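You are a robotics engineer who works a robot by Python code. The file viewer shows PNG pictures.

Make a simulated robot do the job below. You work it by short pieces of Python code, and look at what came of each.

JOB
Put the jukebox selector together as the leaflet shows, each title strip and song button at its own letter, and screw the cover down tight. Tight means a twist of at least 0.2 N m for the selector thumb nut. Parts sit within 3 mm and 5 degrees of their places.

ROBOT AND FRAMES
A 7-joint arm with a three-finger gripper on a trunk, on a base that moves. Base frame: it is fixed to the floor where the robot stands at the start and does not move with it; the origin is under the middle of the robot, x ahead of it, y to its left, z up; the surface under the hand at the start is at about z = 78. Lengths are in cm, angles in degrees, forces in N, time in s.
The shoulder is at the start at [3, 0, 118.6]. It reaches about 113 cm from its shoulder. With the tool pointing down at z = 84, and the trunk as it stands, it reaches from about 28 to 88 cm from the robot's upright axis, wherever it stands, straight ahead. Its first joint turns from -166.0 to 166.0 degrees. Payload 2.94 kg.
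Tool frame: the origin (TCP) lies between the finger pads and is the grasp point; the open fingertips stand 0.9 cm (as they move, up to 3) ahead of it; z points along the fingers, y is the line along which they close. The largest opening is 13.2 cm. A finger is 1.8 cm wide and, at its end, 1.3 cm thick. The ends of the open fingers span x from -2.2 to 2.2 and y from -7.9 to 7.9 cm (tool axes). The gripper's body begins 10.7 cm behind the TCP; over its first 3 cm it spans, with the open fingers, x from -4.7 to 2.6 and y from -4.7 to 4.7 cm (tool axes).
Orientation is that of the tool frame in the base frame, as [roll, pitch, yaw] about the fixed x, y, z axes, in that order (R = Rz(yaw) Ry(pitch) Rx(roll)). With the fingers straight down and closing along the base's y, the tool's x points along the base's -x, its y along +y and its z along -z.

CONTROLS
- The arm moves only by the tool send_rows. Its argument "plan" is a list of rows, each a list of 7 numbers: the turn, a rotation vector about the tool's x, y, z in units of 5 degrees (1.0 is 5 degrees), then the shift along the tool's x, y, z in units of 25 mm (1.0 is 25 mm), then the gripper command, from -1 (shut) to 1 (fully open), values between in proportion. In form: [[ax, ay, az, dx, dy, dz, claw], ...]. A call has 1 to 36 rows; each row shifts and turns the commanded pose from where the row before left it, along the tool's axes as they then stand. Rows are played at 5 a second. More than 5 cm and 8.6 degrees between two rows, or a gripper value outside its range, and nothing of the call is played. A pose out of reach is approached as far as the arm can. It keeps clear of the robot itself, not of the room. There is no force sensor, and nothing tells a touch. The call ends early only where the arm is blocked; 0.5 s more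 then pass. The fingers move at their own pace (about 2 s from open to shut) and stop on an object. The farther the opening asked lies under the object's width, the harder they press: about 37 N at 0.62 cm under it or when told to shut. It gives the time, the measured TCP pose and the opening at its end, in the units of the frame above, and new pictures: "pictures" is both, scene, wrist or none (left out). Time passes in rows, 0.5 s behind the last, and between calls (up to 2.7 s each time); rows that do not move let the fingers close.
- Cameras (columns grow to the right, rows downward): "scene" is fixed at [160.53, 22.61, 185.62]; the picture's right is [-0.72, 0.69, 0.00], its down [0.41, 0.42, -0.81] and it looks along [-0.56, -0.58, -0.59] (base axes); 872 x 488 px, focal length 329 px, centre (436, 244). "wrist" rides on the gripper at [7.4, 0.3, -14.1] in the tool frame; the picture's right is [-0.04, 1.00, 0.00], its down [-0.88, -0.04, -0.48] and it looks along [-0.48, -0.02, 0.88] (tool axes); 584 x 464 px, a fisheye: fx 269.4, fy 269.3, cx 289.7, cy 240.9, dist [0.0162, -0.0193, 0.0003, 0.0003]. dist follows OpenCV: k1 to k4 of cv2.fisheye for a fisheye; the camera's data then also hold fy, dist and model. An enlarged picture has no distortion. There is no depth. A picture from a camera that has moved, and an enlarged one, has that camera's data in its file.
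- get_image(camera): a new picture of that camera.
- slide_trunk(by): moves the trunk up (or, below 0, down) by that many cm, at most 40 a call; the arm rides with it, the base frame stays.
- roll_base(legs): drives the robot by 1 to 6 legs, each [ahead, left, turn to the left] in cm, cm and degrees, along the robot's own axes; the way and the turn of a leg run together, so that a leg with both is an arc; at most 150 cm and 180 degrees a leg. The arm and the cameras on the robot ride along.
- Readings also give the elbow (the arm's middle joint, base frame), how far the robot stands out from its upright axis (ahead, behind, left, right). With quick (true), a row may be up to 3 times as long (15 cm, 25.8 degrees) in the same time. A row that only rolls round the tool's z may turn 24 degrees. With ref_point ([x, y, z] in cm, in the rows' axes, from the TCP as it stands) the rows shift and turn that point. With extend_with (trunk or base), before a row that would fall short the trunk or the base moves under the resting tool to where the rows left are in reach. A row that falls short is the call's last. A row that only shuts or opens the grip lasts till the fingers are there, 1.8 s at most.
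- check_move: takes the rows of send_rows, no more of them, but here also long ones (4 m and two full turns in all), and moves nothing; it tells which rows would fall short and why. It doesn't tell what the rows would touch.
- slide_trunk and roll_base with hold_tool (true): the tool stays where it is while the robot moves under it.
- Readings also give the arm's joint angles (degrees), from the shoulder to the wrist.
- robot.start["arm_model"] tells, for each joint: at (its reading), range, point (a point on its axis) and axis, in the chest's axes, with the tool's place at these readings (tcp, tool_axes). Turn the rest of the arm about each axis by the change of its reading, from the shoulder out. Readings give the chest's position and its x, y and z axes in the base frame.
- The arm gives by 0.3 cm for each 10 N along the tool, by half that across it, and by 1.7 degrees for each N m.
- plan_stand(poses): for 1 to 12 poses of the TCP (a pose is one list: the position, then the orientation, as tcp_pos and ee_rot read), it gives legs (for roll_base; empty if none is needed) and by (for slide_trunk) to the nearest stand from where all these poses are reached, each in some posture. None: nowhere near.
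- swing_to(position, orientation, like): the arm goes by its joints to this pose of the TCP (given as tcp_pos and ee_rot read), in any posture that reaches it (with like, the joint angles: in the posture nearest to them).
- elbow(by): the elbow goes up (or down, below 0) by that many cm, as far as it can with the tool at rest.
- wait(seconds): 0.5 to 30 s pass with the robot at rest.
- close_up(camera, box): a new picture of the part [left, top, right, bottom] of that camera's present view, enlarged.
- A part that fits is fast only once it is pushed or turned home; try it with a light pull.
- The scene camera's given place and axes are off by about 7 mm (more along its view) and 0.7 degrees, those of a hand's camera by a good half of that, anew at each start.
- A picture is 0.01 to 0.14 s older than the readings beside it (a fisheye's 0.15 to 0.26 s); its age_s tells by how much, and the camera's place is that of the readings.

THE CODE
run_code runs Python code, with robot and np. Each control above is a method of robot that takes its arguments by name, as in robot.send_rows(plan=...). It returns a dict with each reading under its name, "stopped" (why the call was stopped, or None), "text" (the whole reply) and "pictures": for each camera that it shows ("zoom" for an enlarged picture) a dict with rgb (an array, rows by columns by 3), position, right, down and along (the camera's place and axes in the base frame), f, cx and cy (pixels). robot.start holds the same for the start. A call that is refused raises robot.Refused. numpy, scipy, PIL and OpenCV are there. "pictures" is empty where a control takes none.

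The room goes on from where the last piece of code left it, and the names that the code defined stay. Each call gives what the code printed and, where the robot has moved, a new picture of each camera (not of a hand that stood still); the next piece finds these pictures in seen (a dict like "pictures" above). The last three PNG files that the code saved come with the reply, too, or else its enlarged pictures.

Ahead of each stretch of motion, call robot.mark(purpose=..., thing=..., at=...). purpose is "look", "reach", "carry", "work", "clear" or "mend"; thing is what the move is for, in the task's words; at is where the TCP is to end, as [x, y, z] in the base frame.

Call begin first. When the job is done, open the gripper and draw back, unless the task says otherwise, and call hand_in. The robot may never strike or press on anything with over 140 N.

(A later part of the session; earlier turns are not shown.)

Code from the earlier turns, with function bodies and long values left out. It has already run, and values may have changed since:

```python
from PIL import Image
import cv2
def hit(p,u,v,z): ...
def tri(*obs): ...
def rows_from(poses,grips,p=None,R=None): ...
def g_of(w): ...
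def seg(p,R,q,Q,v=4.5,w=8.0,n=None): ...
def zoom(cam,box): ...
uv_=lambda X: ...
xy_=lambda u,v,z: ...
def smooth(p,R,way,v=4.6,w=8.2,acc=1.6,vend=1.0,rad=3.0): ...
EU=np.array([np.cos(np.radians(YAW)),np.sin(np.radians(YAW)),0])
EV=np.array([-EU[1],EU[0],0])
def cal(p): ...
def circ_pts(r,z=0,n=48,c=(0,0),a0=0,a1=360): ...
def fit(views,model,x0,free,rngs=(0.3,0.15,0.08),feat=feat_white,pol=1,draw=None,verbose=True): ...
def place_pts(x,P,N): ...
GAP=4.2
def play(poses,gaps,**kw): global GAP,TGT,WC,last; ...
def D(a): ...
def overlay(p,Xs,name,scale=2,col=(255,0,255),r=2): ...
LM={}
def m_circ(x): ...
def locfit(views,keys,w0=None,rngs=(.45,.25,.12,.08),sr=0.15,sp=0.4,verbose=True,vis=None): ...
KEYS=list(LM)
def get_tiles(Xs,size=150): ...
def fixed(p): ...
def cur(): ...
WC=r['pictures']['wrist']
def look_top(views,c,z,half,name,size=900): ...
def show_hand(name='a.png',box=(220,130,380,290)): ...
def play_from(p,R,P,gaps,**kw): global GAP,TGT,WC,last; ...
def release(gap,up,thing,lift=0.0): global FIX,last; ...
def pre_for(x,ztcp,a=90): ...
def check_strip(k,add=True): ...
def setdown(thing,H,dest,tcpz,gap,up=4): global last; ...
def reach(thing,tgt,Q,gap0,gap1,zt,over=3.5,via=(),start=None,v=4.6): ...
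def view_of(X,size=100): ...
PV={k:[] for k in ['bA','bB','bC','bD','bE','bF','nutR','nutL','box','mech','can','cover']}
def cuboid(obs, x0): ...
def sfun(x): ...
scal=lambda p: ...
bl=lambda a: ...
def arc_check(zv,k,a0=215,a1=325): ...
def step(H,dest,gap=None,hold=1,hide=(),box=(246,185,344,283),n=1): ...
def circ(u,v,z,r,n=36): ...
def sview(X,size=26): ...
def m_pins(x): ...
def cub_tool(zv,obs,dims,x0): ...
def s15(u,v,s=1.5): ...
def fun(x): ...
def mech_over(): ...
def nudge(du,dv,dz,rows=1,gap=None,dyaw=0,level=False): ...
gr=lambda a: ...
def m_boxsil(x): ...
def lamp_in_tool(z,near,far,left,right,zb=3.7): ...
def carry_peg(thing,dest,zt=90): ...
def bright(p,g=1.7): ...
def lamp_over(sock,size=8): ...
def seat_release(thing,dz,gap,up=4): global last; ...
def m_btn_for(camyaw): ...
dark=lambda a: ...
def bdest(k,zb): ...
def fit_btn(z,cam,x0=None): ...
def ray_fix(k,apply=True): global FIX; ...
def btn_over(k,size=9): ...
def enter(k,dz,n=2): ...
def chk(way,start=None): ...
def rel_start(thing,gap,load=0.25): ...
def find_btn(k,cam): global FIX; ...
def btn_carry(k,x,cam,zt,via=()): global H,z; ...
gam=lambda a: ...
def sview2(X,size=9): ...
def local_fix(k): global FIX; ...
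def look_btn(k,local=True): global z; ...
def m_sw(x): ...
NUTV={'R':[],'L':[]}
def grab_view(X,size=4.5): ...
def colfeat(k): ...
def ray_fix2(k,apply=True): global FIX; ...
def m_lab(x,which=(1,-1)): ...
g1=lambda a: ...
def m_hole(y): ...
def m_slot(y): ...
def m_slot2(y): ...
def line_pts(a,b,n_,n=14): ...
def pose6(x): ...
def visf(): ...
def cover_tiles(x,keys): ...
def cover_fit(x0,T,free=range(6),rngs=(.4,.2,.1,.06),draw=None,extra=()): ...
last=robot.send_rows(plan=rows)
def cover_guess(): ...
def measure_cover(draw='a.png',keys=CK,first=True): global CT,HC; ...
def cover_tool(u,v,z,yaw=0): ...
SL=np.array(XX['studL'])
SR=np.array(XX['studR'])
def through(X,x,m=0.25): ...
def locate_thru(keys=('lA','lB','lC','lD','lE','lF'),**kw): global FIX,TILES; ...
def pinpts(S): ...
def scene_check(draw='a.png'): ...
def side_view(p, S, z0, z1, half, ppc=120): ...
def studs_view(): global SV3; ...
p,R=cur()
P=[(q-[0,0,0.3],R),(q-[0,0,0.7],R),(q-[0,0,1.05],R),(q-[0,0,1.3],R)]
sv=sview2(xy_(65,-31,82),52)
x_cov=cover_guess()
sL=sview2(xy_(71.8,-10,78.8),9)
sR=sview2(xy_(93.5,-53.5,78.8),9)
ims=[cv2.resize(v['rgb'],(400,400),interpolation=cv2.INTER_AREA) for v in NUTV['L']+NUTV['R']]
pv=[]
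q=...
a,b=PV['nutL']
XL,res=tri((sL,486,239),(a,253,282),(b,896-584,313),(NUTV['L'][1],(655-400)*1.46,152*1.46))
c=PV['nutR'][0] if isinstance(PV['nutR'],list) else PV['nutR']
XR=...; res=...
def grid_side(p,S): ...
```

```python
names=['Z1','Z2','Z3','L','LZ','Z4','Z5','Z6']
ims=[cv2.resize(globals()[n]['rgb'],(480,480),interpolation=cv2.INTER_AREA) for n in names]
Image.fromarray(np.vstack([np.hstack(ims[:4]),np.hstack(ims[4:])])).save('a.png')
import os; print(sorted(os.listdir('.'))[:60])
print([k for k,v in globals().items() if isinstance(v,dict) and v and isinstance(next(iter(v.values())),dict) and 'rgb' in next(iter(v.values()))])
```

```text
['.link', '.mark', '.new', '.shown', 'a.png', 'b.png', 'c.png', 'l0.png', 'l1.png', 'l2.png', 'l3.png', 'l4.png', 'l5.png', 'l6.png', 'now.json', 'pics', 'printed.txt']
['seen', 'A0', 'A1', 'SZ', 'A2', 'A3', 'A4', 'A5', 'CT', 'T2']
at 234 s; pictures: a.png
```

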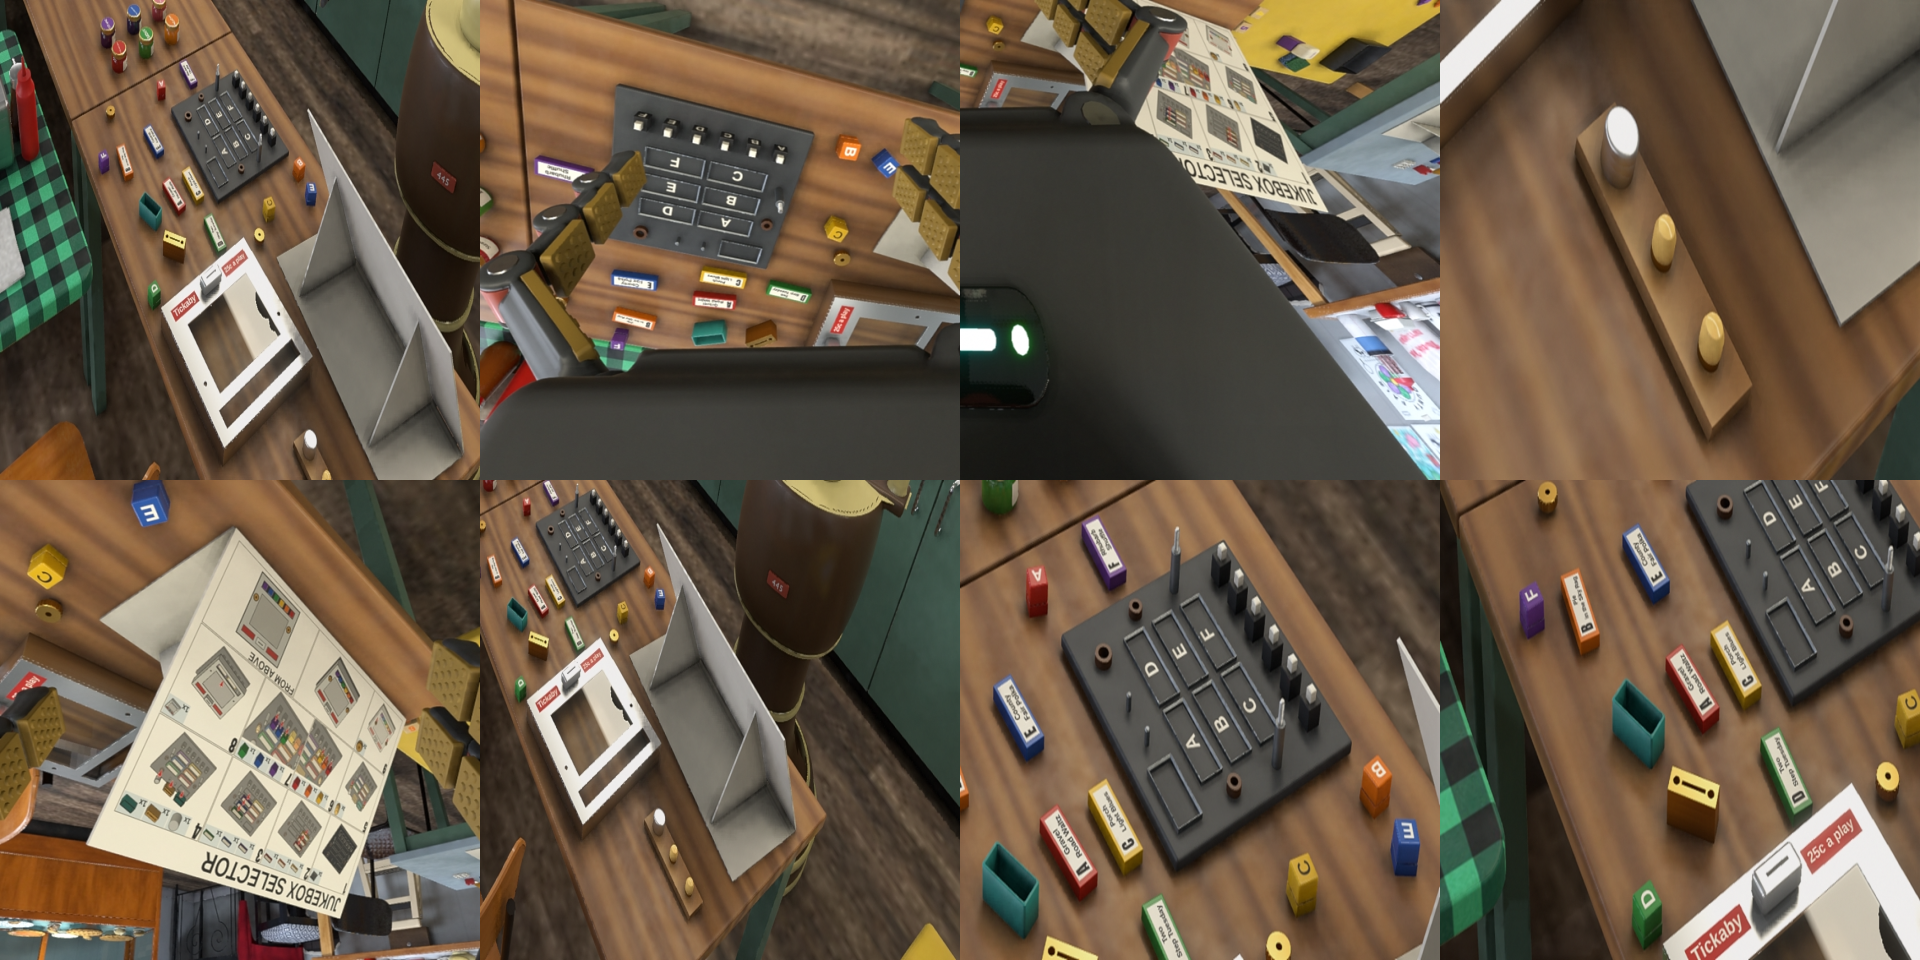

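```python
ims=[np.array(Image.open(f'l{i}.png').convert('RGB')) for i in range(7)]; print([i.shape for i in ims])
ims=[cv2.resize(i,(500,500),interpolation=cv2.INTER_AREA) for i in ims]+[np.zeros((500,500,3),np.uint8)]
Image.fromarray(np.vstack([np.hstack(ims[:4]),np.hstack(ims[4:])])).save('a.png')
```

```text
[(584, 584, 3), (570, 1200, 3), (570, 1200, 3), (570, 1200, 3), (570, 1200, 3), (570, 1200, 3), (570, 1200, 3)]
at 234 s; pictures: a.png
```

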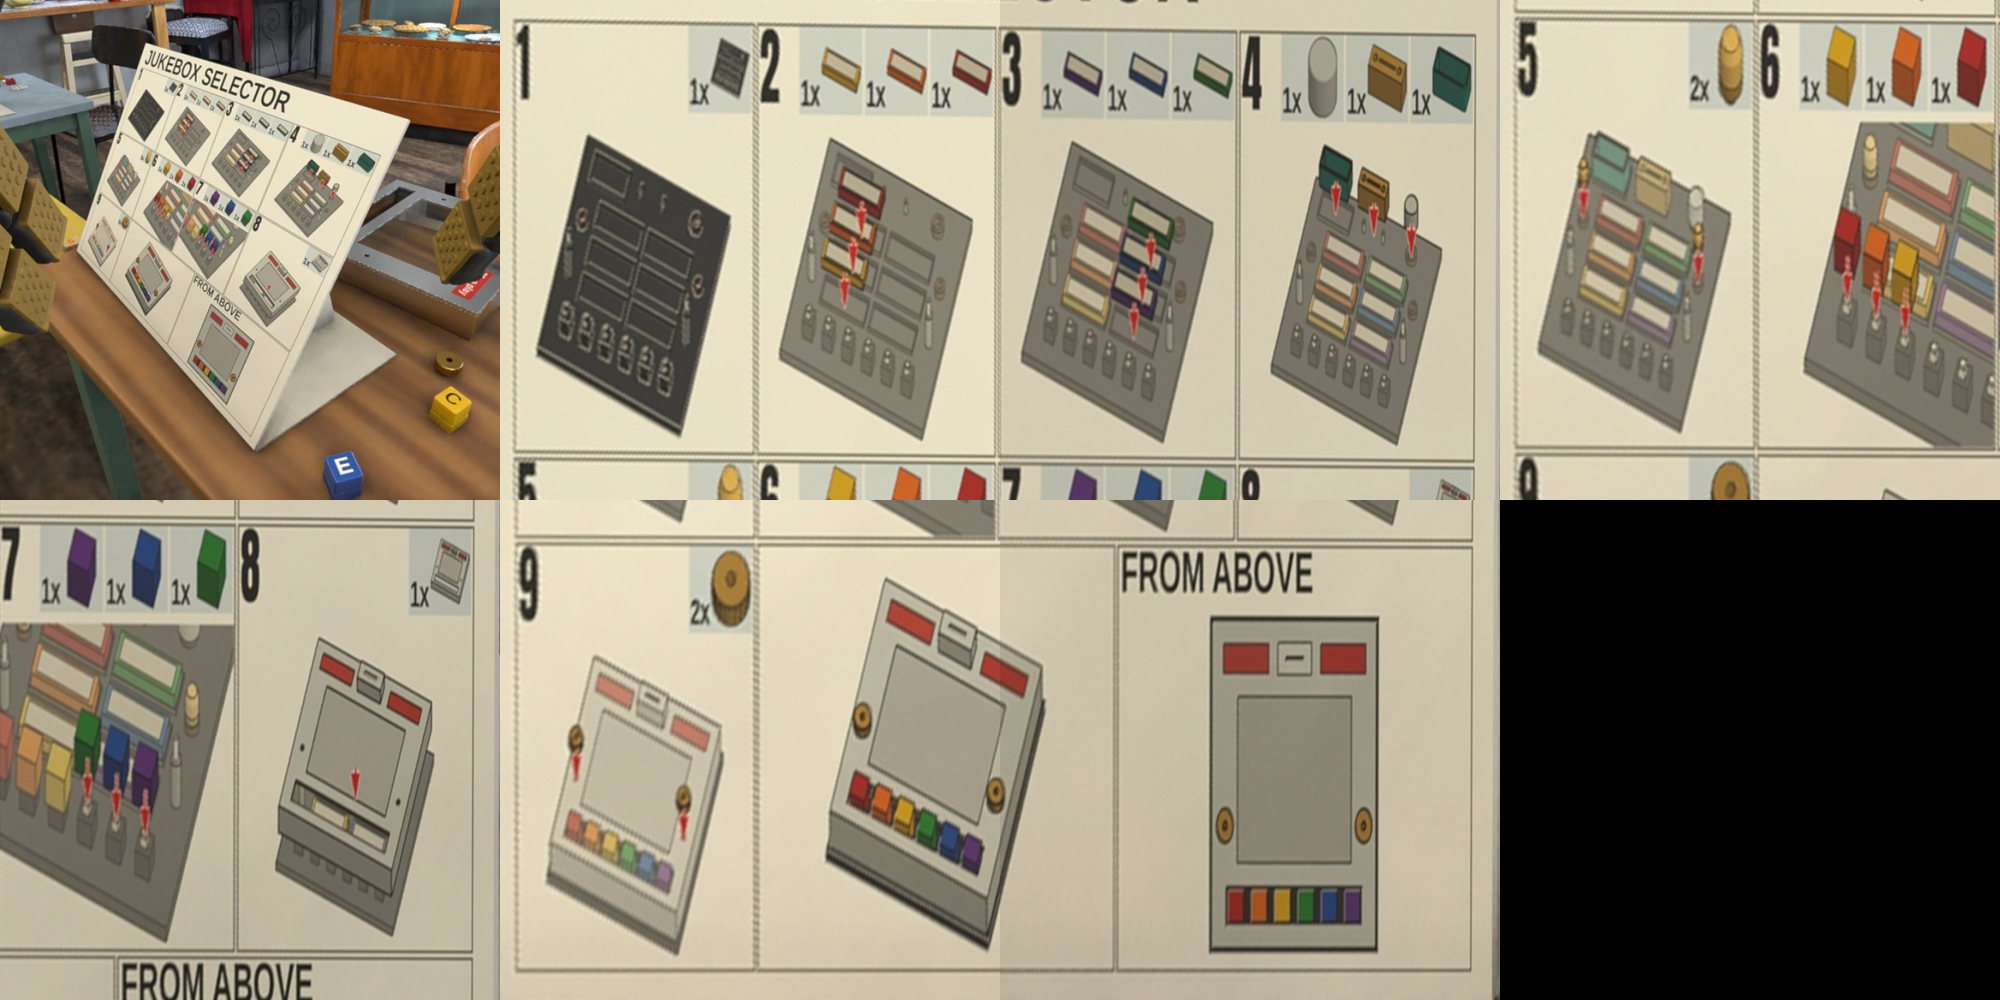

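```python
print([ (j['range']) for j in robot.start['arm_model']['joints']] if 'joints' in robot.start['arm_model'] else robot.start['arm_model'])
NT={'L':np.array([71.03,-8.73,79.35]),'R':np.array([93.52,-53.6,79.35])}
s=rel_start('cover',4.0,load=0.2)
reach('selector thumb nut',xy_(71.03,-8.73,82.5),D(155),4.0,4.0,90,start=s)
z=show_hand(box=(246,180,344,278))
```

```text
{'at': [52.17, 8.12, 22.8, 102.49, 0.03, 46.47, -52.19], 'range': [[-164.0, 164.0], [-84.0, 118.0], [-26.0, 95.0], [2.0, 147.0], [-164.0, 164.0], [-115.0, 115.0], [-172.0, 172.0]], 'point': [[2.72, 0.2, -17.69], [2.68, 0.23, 0.11], [4.55, -2.22, 22.26], [13.74, -14.08, 39.35], [21.39, -23.93, 33.34], [33.95, -40.07, 14.11], [33.98, -40.1, 7.11]], 'axis': [[0.0027, -0.002, -1.0], [0.7899, 0.6133, 0.001], [0.7899, 0.6133, 0.001], [0.7899, 0.6133, 0.001], [0.4474, -0.5751, -0.6849], [0.7901, 0.6129, 0.0014], [0.0043, -0.0033, -1.0]], 'slides': [False, False, False, False, False, False, False], 'tcp': [34.07, -40.16, -12.69], 'tool_axes': [[-1.0, 0.0002, -0.0043], [0.0002, 1.0, -0.0033], [0.0043, -0.0033, -1.0]]}
released, gap 3.96 t 235.1
t 238.7 uvz [70.86 -8.58 82.74] err cam [-0.17  0.15  0.24] rerr [ 0.04 -0.17 -0.21] gap 3.96 stopped None j [6.8, 20.9, 43.1, 91.4, 0.3, 24.1, -144.6]
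at 239 s; pictures: scene, wrist, a.png
```

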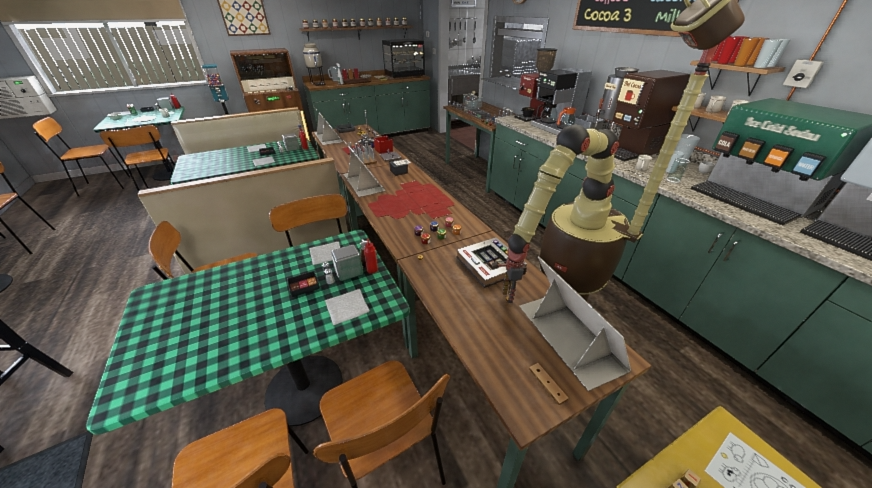

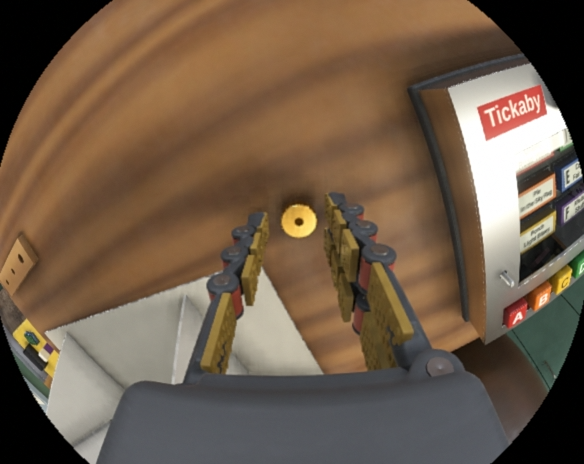

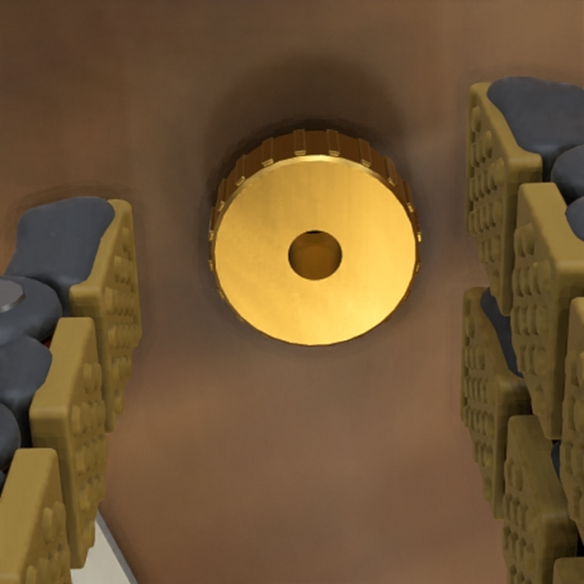

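```python
FIX=None
def m_nut(y):
    a,b=circ_pts(y[3],n=36); c,d=circ_pts(y[4],n=72)
    # far half of the rim only (the side away from the camera has a clean outline)
    cam=uv_(fixed(WC)['position'])[:2]-y[:2]; k=(d[:,:2]@cam)<0.25*np.linalg.norm(cam)
    return place_pts([y[0],y[1],y[2],0],np.vstack([a,c[KK]]),np.vstack([b,d[KK]]))
def set_kk(y):
    global KK
    c,d=circ_pts(1,n=72); cam=uv_(fixed(WC)['position'])[:2]-np.array(y[:2]); KK=(d[:,:2]@cam)<-0.15*np.linalg.norm(cam)
cz=cal(z); X0=uv_(hit(cz,315,256,79.35)); set_kk(X0)
y=fit([cz],m_nut,[*X0,0.335,1.27],[0,1,3,4],feat=g1,pol=0,rngs=(.12,.06),draw='a.png')
print('tool',uv_(cur()[0]))
p,R=cur()
tips=np.array([p+R.apply([xx,yy,3.0]) for xx,yy in[(.9,-2),(-.9,-2),(.9,-3.3),(-.9,-3.3),(2.2,2),(.4,2),(-.4,2),(-2.2,2)]])
sv=sview2(xy_(71,-8.7,80),9)
ring=np.vstack([m_circ([y[0],y[1],79.35,1.3])[0][::3],m_circ([y[0],y[1],78.15,1.3])[0][::3]])
overlay(bright(sv,1.3),np.vstack([tips,ring]),'b.png',1.6,r=1.5)
```

```text
fit [70.79 -8.7  79.35  0.34  1.25] med res 0.1 inl 68 / 68
tool [70.86 -8.58 82.74]
at 239 s; pictures: a.png, b.png
```

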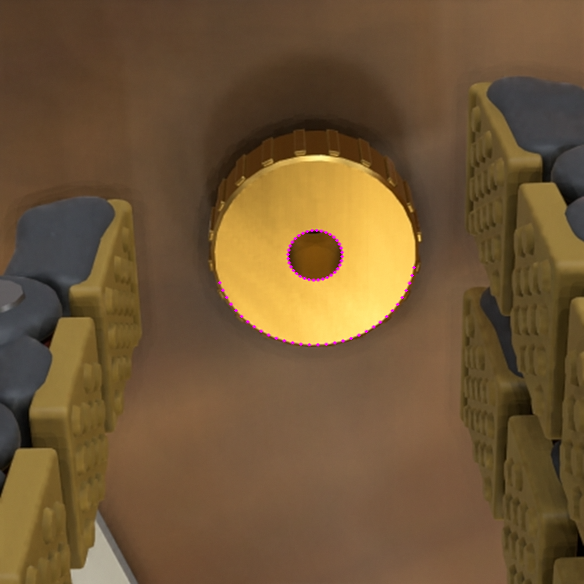

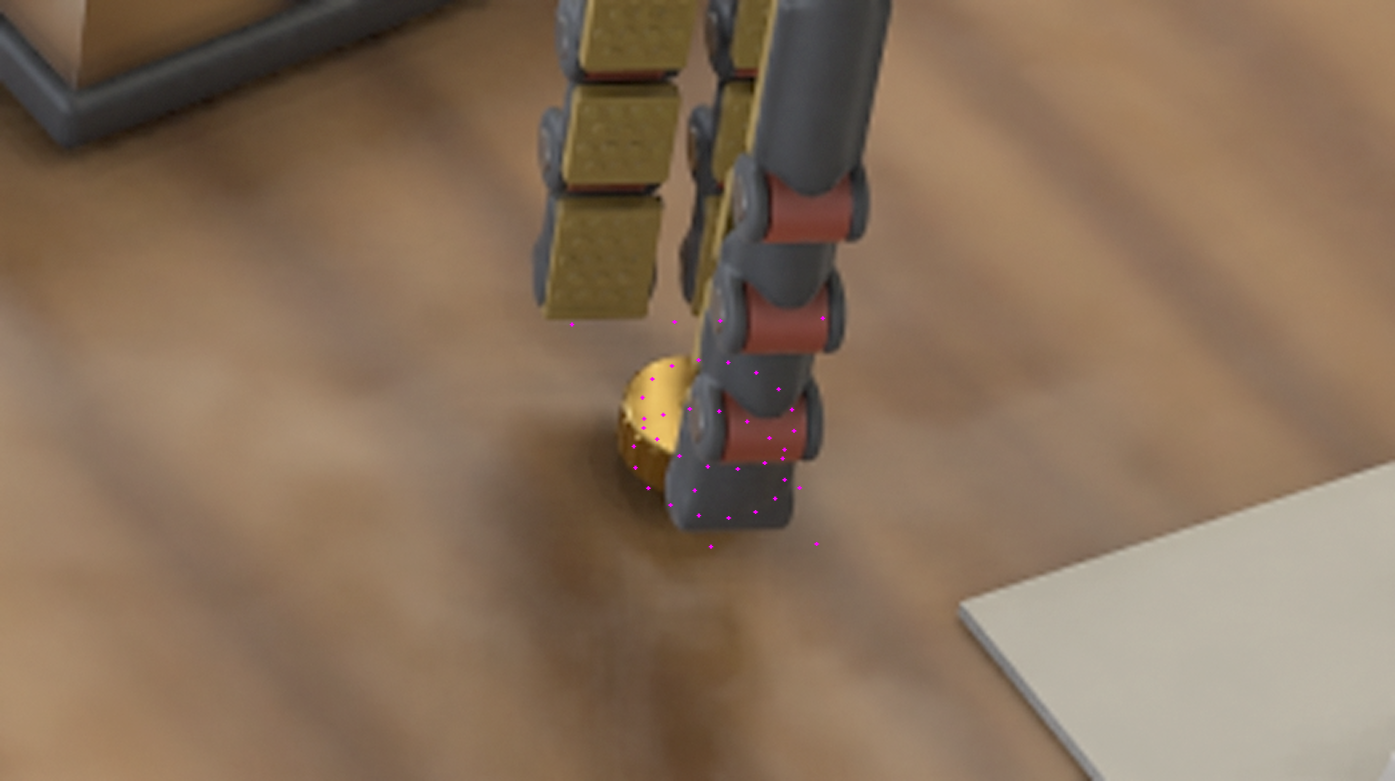

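```python
def nut_carry(y,S,a0,a1,via=(),zt=90.3):
    global last,HN
    q=xy_(y[0],y[1],y[2]+1.98); Q=D(a0)
    P,_=smooth(*cur(),[(q,Q)],v=0.8,vend=0.3)
    rows=rows_from(P+[P[-1]],[g_of(GAP)]*(len(P)+1))+[[0,0,0,0,0,0,g_of(1.8)]]
    last=robot.send_rows(plan=rows); print('gap',last['finger_gap'],uv_(np.array(last['tcp_pos'])))
    t=np.r_[S[:2],S[2]+3.2+0.9]
    robot.mark(purpose='carry',thing='selector thumb nut',at=np.r_[S[:2],86.5].tolist())
    P,_=smooth(q,Q,[(np.r_[q[:2],zt-2],None),*via,(np.r_[t[:2],zt],D(a1)),(t,None)],v=4.0,vend=0.4,rad=1.8)
    play_from(q,Q,P+[P[-1]],1.8)
nut_carry(y,SL,155,155)
z=show_hand(box=(246,170,344,268))
```

```text
gap 2.49 [71.26 -8.82 81.18]
t 243.8 uvz [ 61.16 -22.63  88.43] err cam [ 0.07 -0.25 -0.33] rerr [-0.04 -0.11  0.21] gap 2.49 stopped None j [23.8, 4.3, 45.4, 108.4, 0.2, 21.6, -162.0]
at 244 s; pictures: scene, wrist, a.png
```

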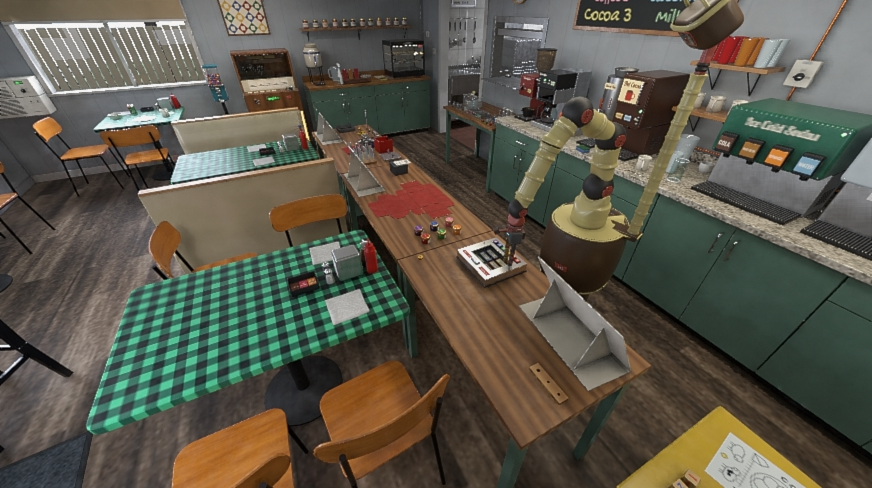

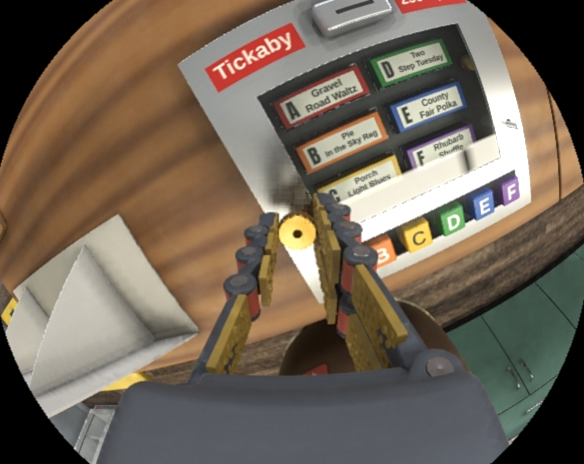

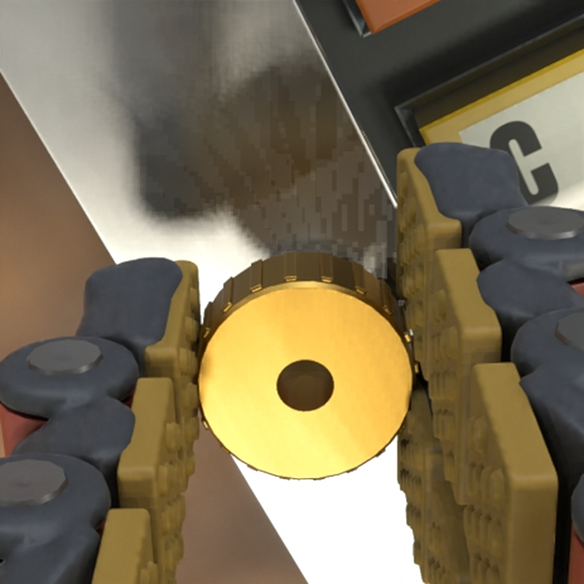

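```python
def locate_cov(keys=('lA','lB','lC','lD','lE','lF'),**kw):
    global FIX,TILES
    FIX=None; v0=visf(); vis=lambda X:v0(X)&through(X,x_cov)
    keys=[k for k in keys if vis(LM[k][0]).sum()>=10]
    TILES=get_tiles([LM[k][0] for k in keys],size=110)
    w,c0=locfit(TILES,keys,vis=vis,**kw); FIX=(id(WC),w,c0); p,R=cur(); print('tool',uv_(p),'tilt',uv_(R.apply([0,0,-57.3]))[:2])
def nut_in_hand(draw='c.png'):
    global HN,z
    z=zoom('wrist',(246,170,344,268)); cz=fixed(z); p,R=cur()
    X0=uv_(p+R.apply(HN)); set_kk(X0)
    y=fit([cz],m_nut,[*X0,0.337,1.25],[0,1],feat=g1,pol=0,rngs=(.25,.12),verbose=False)
    y=fit([cz],m_nut,y,[0,1,2],feat=g1,pol=0,rngs=(.06,.04),draw=draw)
    h=R.inv().apply(xy_(*y[:3])-p); print('nut in tool',h); return h
HN=np.array([0,0,2.0])
locate_cov(); HN=nut_in_hand()
def nut_off(S): p,R=cur(); return uv_(p+R.apply(HN+[0,0,1.2])-S)
print('nut bottom minus stud tip',nut_off(SL))
xg=cover_fit(x_cov,cover_tiles(x_cov,['labL','slot']),free=[0,1,2,3],rngs=(.25,.12,.07))
def nut_scene(S,name='a.png'):
    sv=sview2(S+[0,0,0.5],9); im,e=side_view(sv,S,82,88.5,2.6,130)
    for xx in(-1.3,1.3): im[::8,int((xx+2.6)*130)]=(0,255,255)
    Image.fromarray(im).save(name); p,R=cur(); print('expected side offset',(p+R.apply(HN)-S)@e,'e',uv_(e))
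nut_scene(SL)
```

```text
loc rot [ 0.05  0.03 -0.05] shift uvz [ 0.3  -0.21 -0.02] {'lA': '40/40', 'lB': '40/40', 'lC': '27/27', 'lD': '40/40', 'lE': '40/40', 'lF': '29/29'}
tool [ 61.46 -22.82  88.42] tilt [-0.07 -0.03]
fit [ 61.29 -22.73  86.62   0.34   1.25] med res 0.18 inl 57 / 69
nut in tool [-0.2  -0.01  1.79]
nut bottom minus stud tip [ 0.2  -0.35  0.77]
cover [ 61.15 -33.16  83.17   0.31   0.05   0.07] {'labL': (56, 0.38), 'slot': (23, 0.38)}
expected side offset -0.3837129810307565 e [-0.73  0.69  0.  ]
at 244 s; pictures: c.png, a.png
```

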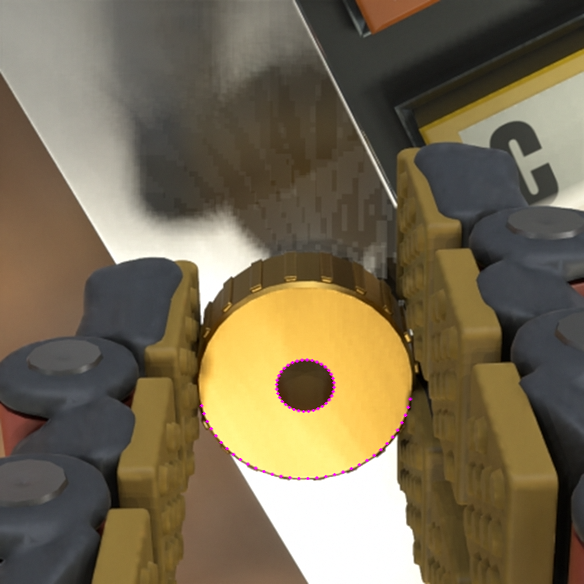

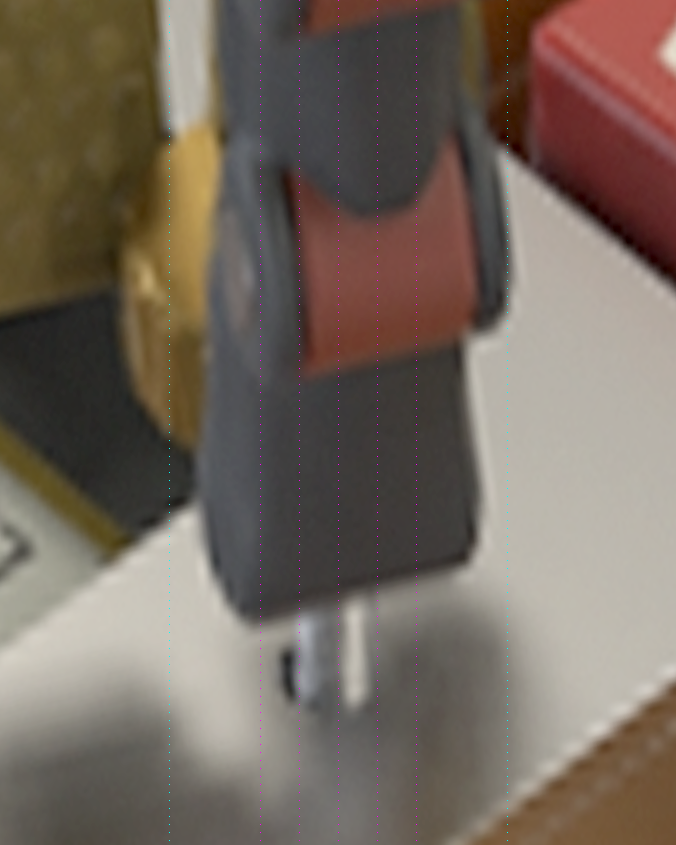

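```python
o=nut_off(SL); p,R=cur(); q=p-o[0]*EU-o[1]*EV+np.array([0,0,0.25-o[2]])
P=seg(p,R,q,R,n=2); play(P+[P[-1]],1.8)
locate_cov(); h=nut_in_hand(); print('nut bottom minus stud tip',nut_off(SL)); nut_scene(SL)
```

```text
t 244.6 uvz [ 61.08 -22.08  88.11] err cam [-0.18  0.39  0.21] read [0.18 0.31 0.29] rerr [-0.01 -0.03  0.08] [-0.01  0.08  0.17] gap 2.49 stopped None j [23.2, 4.6, 45.7, 108.4, 0.1, 21.0, -161.4]
loc rot [ 0.01  0.04 -0.1 ] shift uvz [ 0.25 -0.37 -0.03] {'lA': '40/40', 'lB': '40/40', 'lC': '26/28', 'lD': '40/40', 'lE': '40/40', 'lF': '29/29'}
tool [ 61.32 -22.44  88.08] tilt [-0.06 -0.02]
fit [ 61.14 -22.34  86.27   0.34   1.25] med res 0.17 inl 61 / 69
nut in tool [-0.21 -0.01  1.81]
nut bottom minus stud tip [0.06 0.03 0.44]
expected side offset -0.020432641488570876 e [-0.73  0.69  0.  ]
at 245 s; pictures: scene, wrist, c.png, a.png
```

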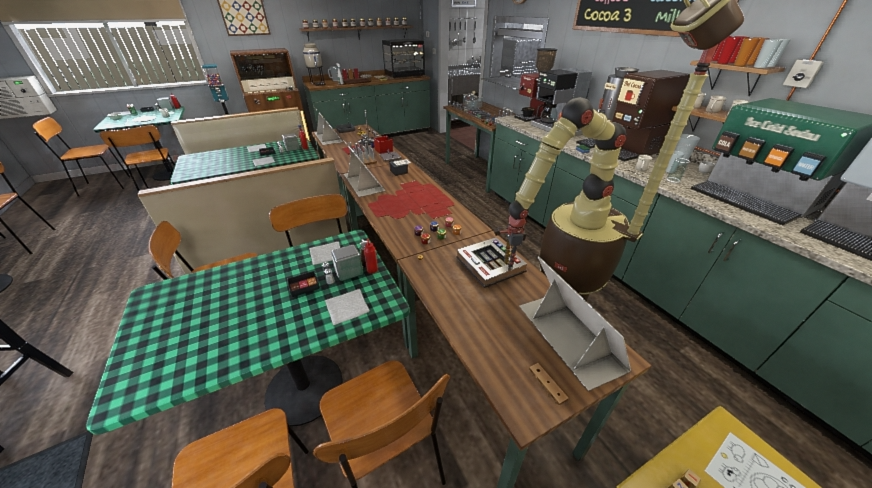

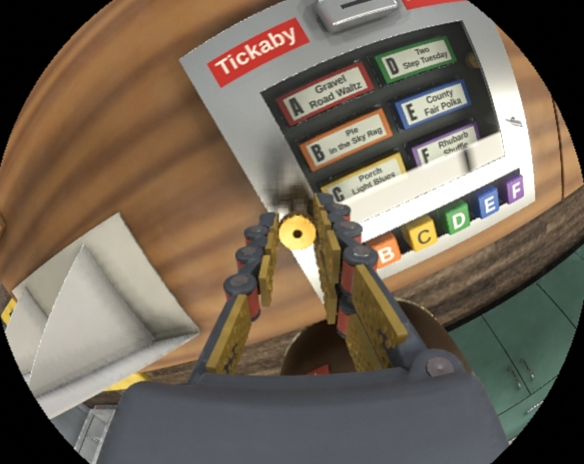

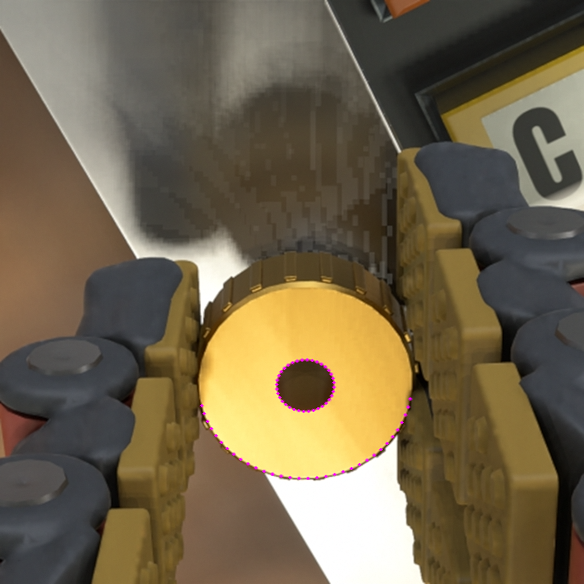

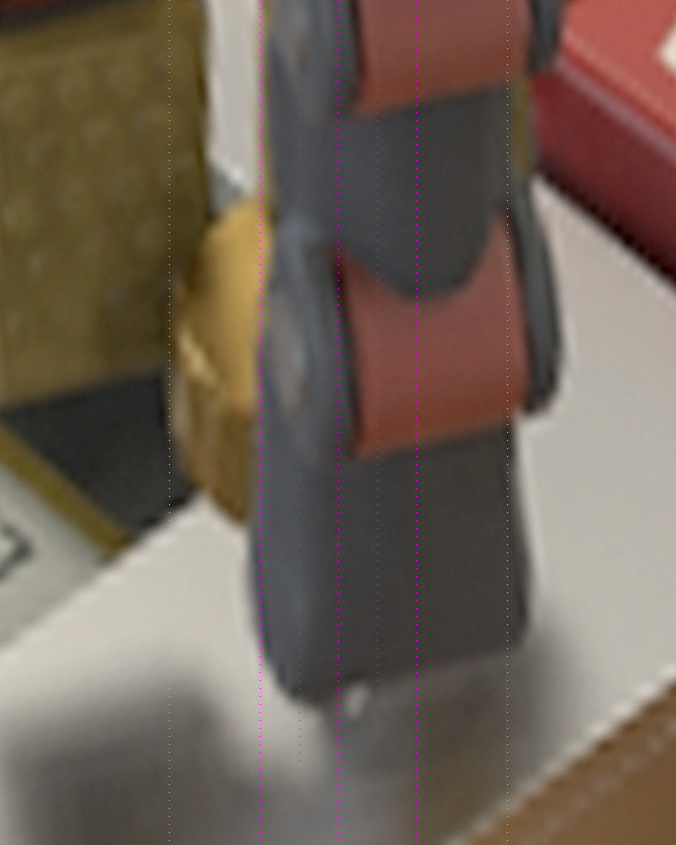

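```python
p,R=cur(); q=p-0.03*EU-0.06*EV
P=[(q-[0,0,d],R) for d in(0.2,0.5,0.85)]; play(P+[P[-1]],1.8)
locate_cov(); h=nut_in_hand(); print('nut bottom minus stud tip',nut_off(SL)); nut_scene(SL)
```

```text
t 245.6 uvz [ 61.03 -22.3   87.08] err cam [-0.26  0.21 -0.15] read [0.15 0.18 0.02] rerr [0.07 0.31 0.21] [0.05 0.28 0.1 ] gap 2.49 stopped None j [23.3, 5.7, 46.3, 107.8, 0.0, 20.4, -161.4]
loc rot [-0.08 -0.04 -0.2 ] shift uvz [ 0.21 -0.13  0.55] {'lA': '40/40', 'lB': '40/40', 'lC': '20/28', 'lD': '40/40', 'lE': '40/40', 'lF': '29/29'}
tool [ 61.27 -22.42  87.62] tilt [0.19 0.07]
fit [ 61.1  -22.33  85.84   0.34   1.25] med res 0.26 inl 58 / 68
nut in tool [-0.19 -0.01  1.78]
nut bottom minus stud tip [-0.    0.05 -0.02]
expected side offset 0.035417255306493846 e [-0.73  0.69  0.  ]
at 246 s; pictures: scene, wrist, c.png, a.png
```

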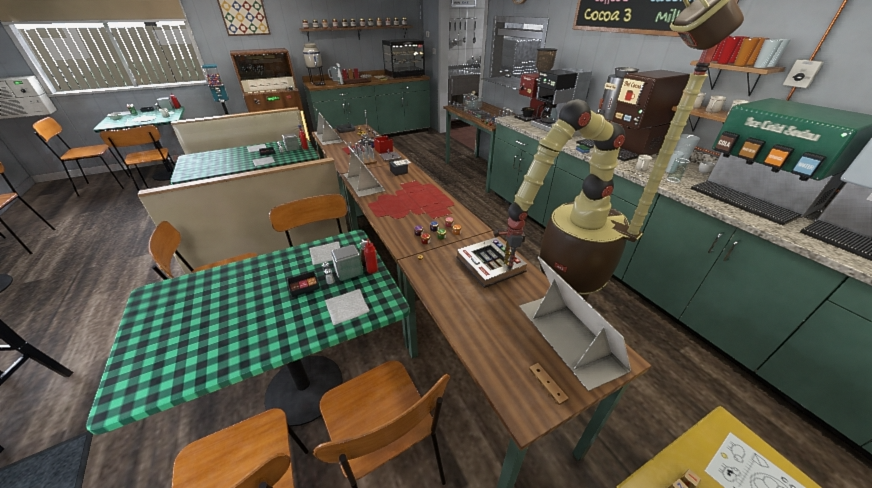

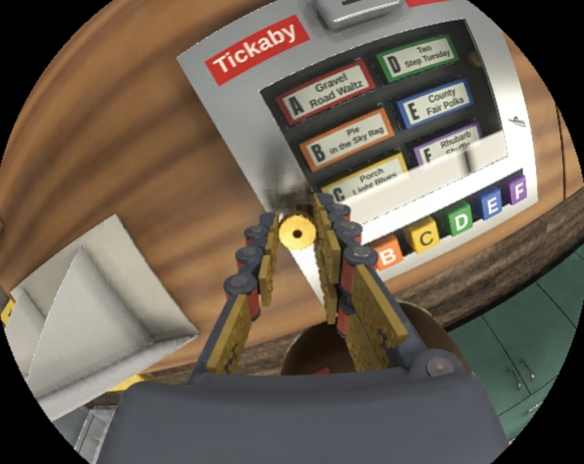

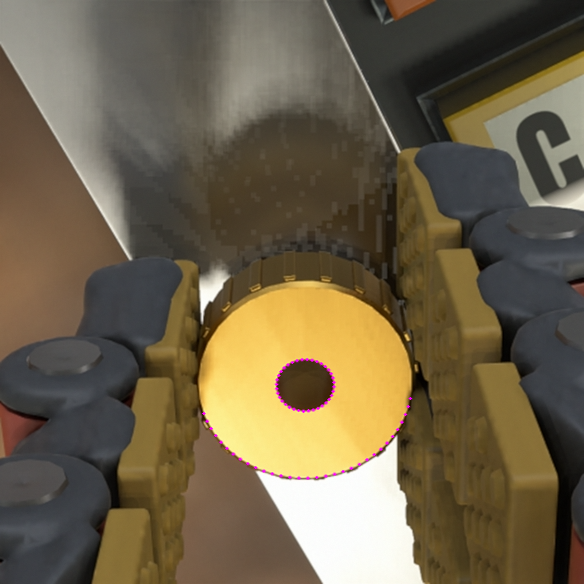

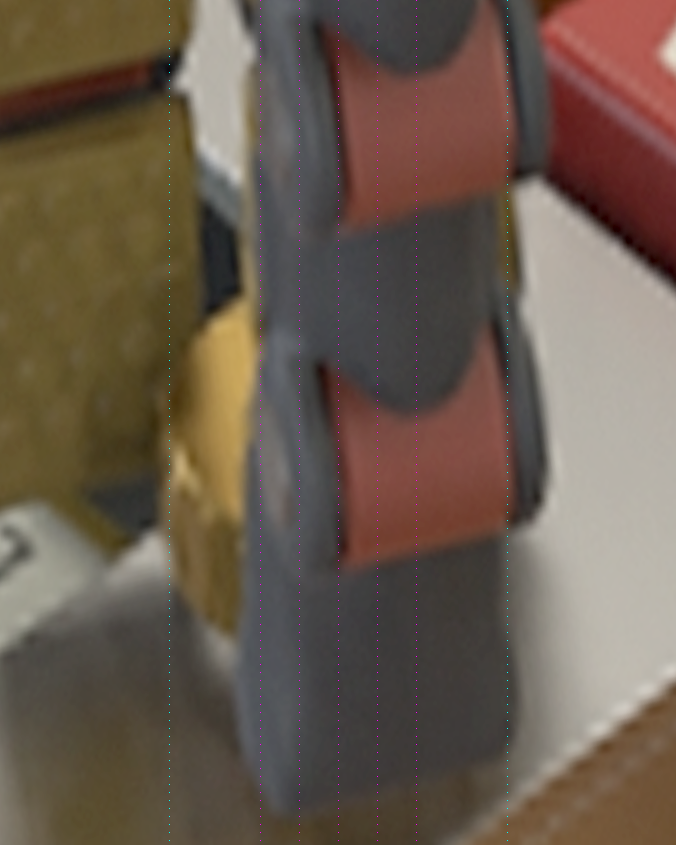

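```python
W_new=robot.get_image(camera='wrist')['pictures']['wrist']
print(uv_(W_new['position']-WC['position']), [uv_(t['position']-WC['position']) for t in TILES])
print(np.abs(W_new['rgb'].astype(int)-WC['rgb']).mean())
FIX=None
xg=cover_fit(x_cov,cover_tiles(x_cov,['labL','slot','winR']),free=[0,1,2,3],rngs=(.5,.25,.12,.07),draw='b.png')
locate_cov()
zz=zoom('wrist',[260,0,540,280]); overlay(fixed(zz),np.vstack([LM[k][0] for k in KEYS]+[pinpts(SR)]),'a.png',1.8,r=1.3)
sv=sview2(xy_(63,-31,83),52); Image.fromarray(cv2.resize(sv['rgb'],None,fx=1.5,fy=1.5,interpolation=cv2.INTER_CUBIC)).save('c.png')
```

```text
[0. 0. 0.] [array([0., 0., 0.]), array([0., 0., 0.]), array([0., 0., 0.]), array([0., 0., 0.])]
6.380920573531728
cover [ 60.94 -33.22  82.92   1.06   0.05   0.07] {'labL': (42, 1.1), 'slot': (2, 11.11), 'winR': (24, 3.53)}
loc rot [-0.08 -0.05 -0.21] shift uvz [ 0.21 -0.13  0.55] {'lA': '40/40', 'lB': '40/40', 'lC': '22/28', 'lD': '40/40', 'lE': '40/40', 'lF': '27/27'}
tool [ 61.27 -22.42  87.62] tilt [0.19 0.07]
at 246 s; pictures: b.png, a.png, c.png
```

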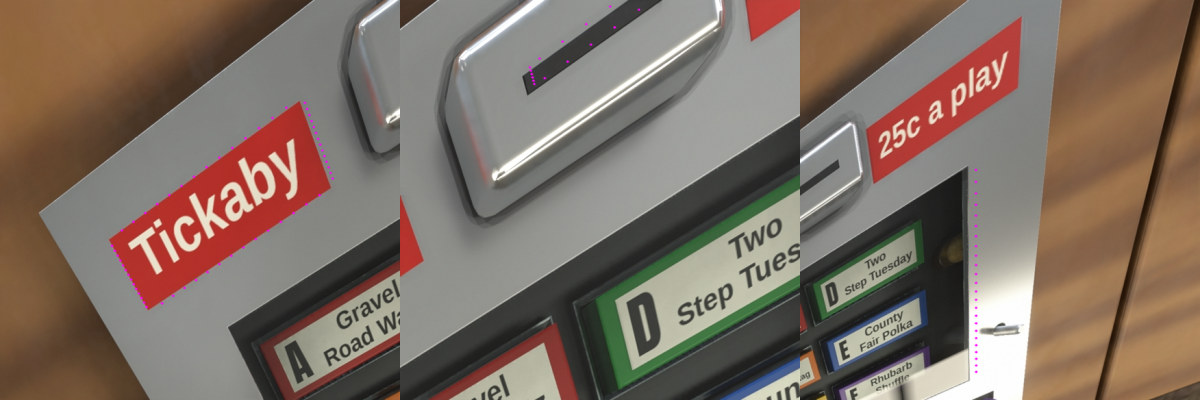

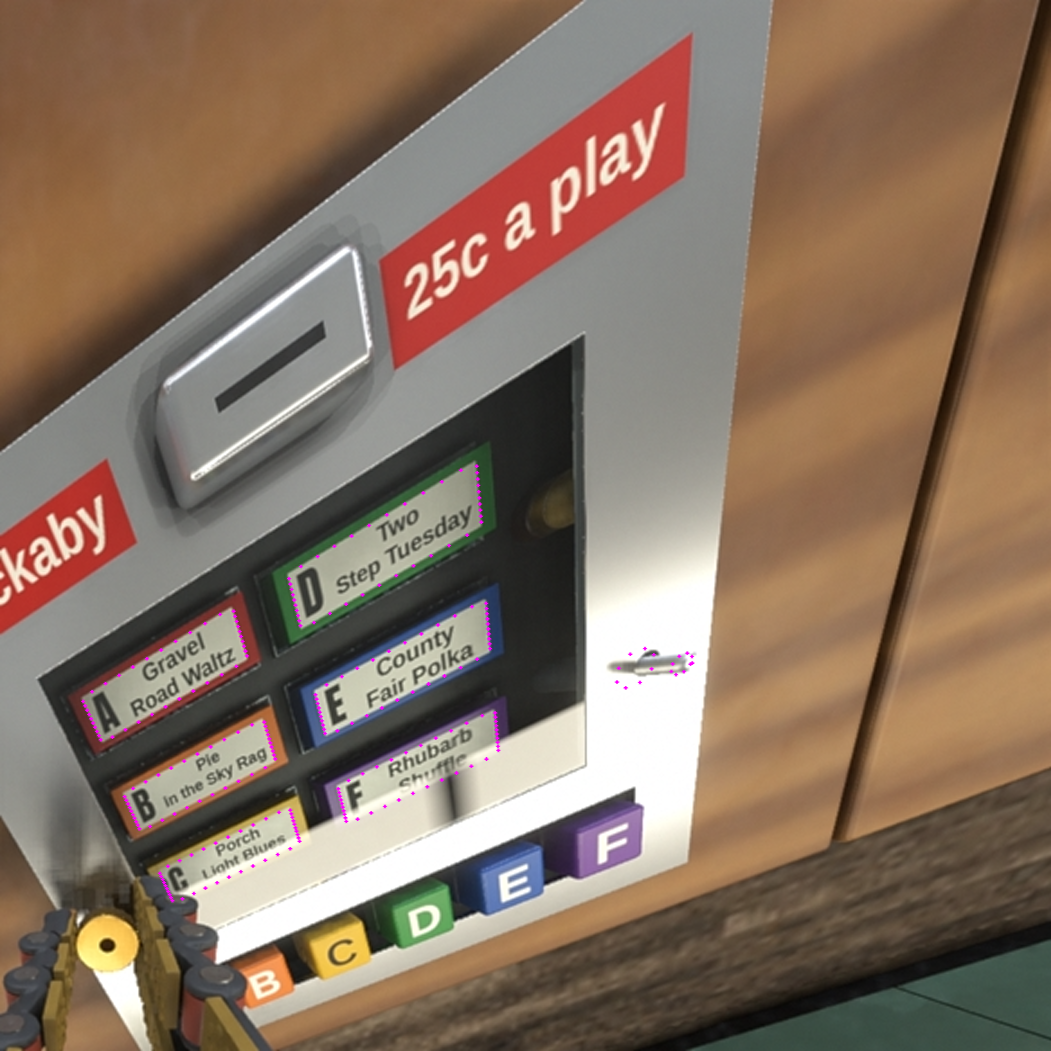

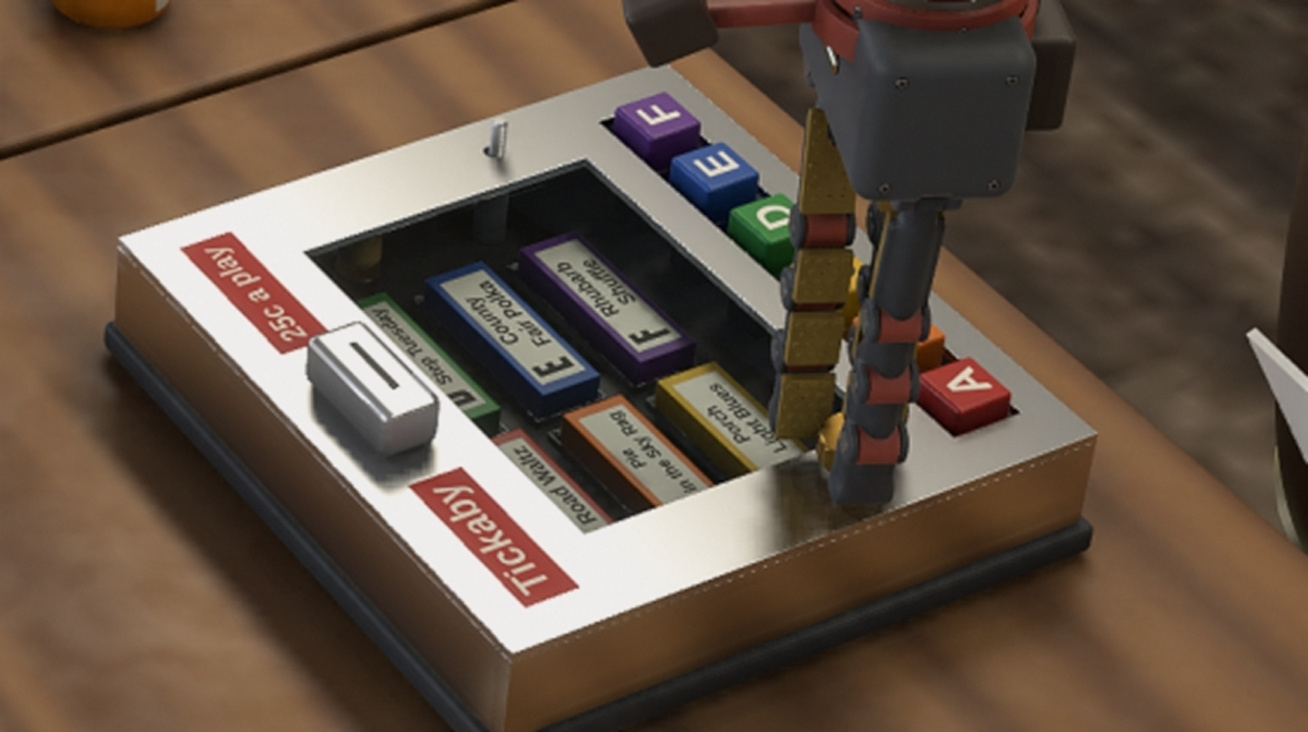

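```python
print({k:v for k,v in W_new.items() if k not in('rgb',)})
def refresh(s=0.5):
    global WC,last
    last=robot.wait(seconds=s); WC=robot.get_image(camera='wrist')['pictures']['wrist']; print('t',last['clock'],uv_(np.array(last['tcp_pos'])))
refresh()
locate_cov(); h=nut_in_hand(); print('nut bottom minus stud tip',nut_off(SL)); nut_scene(SL)
```

```text
{'position': array([ 57.4 , -44.55, 101.17]), 'right': array([-0.7 , -0.72,  0.  ]), 'down': array([-0.63,  0.61,  0.48]), 'along': array([-0.34,  0.33, -0.88]), 'f': 269.4, 'cx': 289.7, 'cy': 240.9, 'fy': 269.3, 'dist': array([ 0.02, -0.02,  0.  ,  0.  ]), 'model': 'fisheye', 'age_s': 0.243}
t 246.1 [ 61.44 -22.29  87.19]
loc rot [-0.01 -0.   -0.17] shift uvz [ 0.3  -0.19 -0.17] {'lA': '40/40', 'lB': '40/40', 'lC': '21/28', 'lD': '40/40', 'lE': '40/40', 'lF': '27/27'}
tool [ 61.28 -22.45  87.14] tilt [0.08 0.  ]
fit [ 61.12 -22.36  85.35   0.34   1.25] med res 0.22 inl 58 / 69
nut in tool [-0.19 -0.01  1.78]
nut bottom minus stud tip [ 0.02  0.02 -0.51]
expected side offset 0.002918315913626755 e [-0.73  0.69  0.  ]
at 246 s; pictures: scene, wrist, c.png, a.png
```

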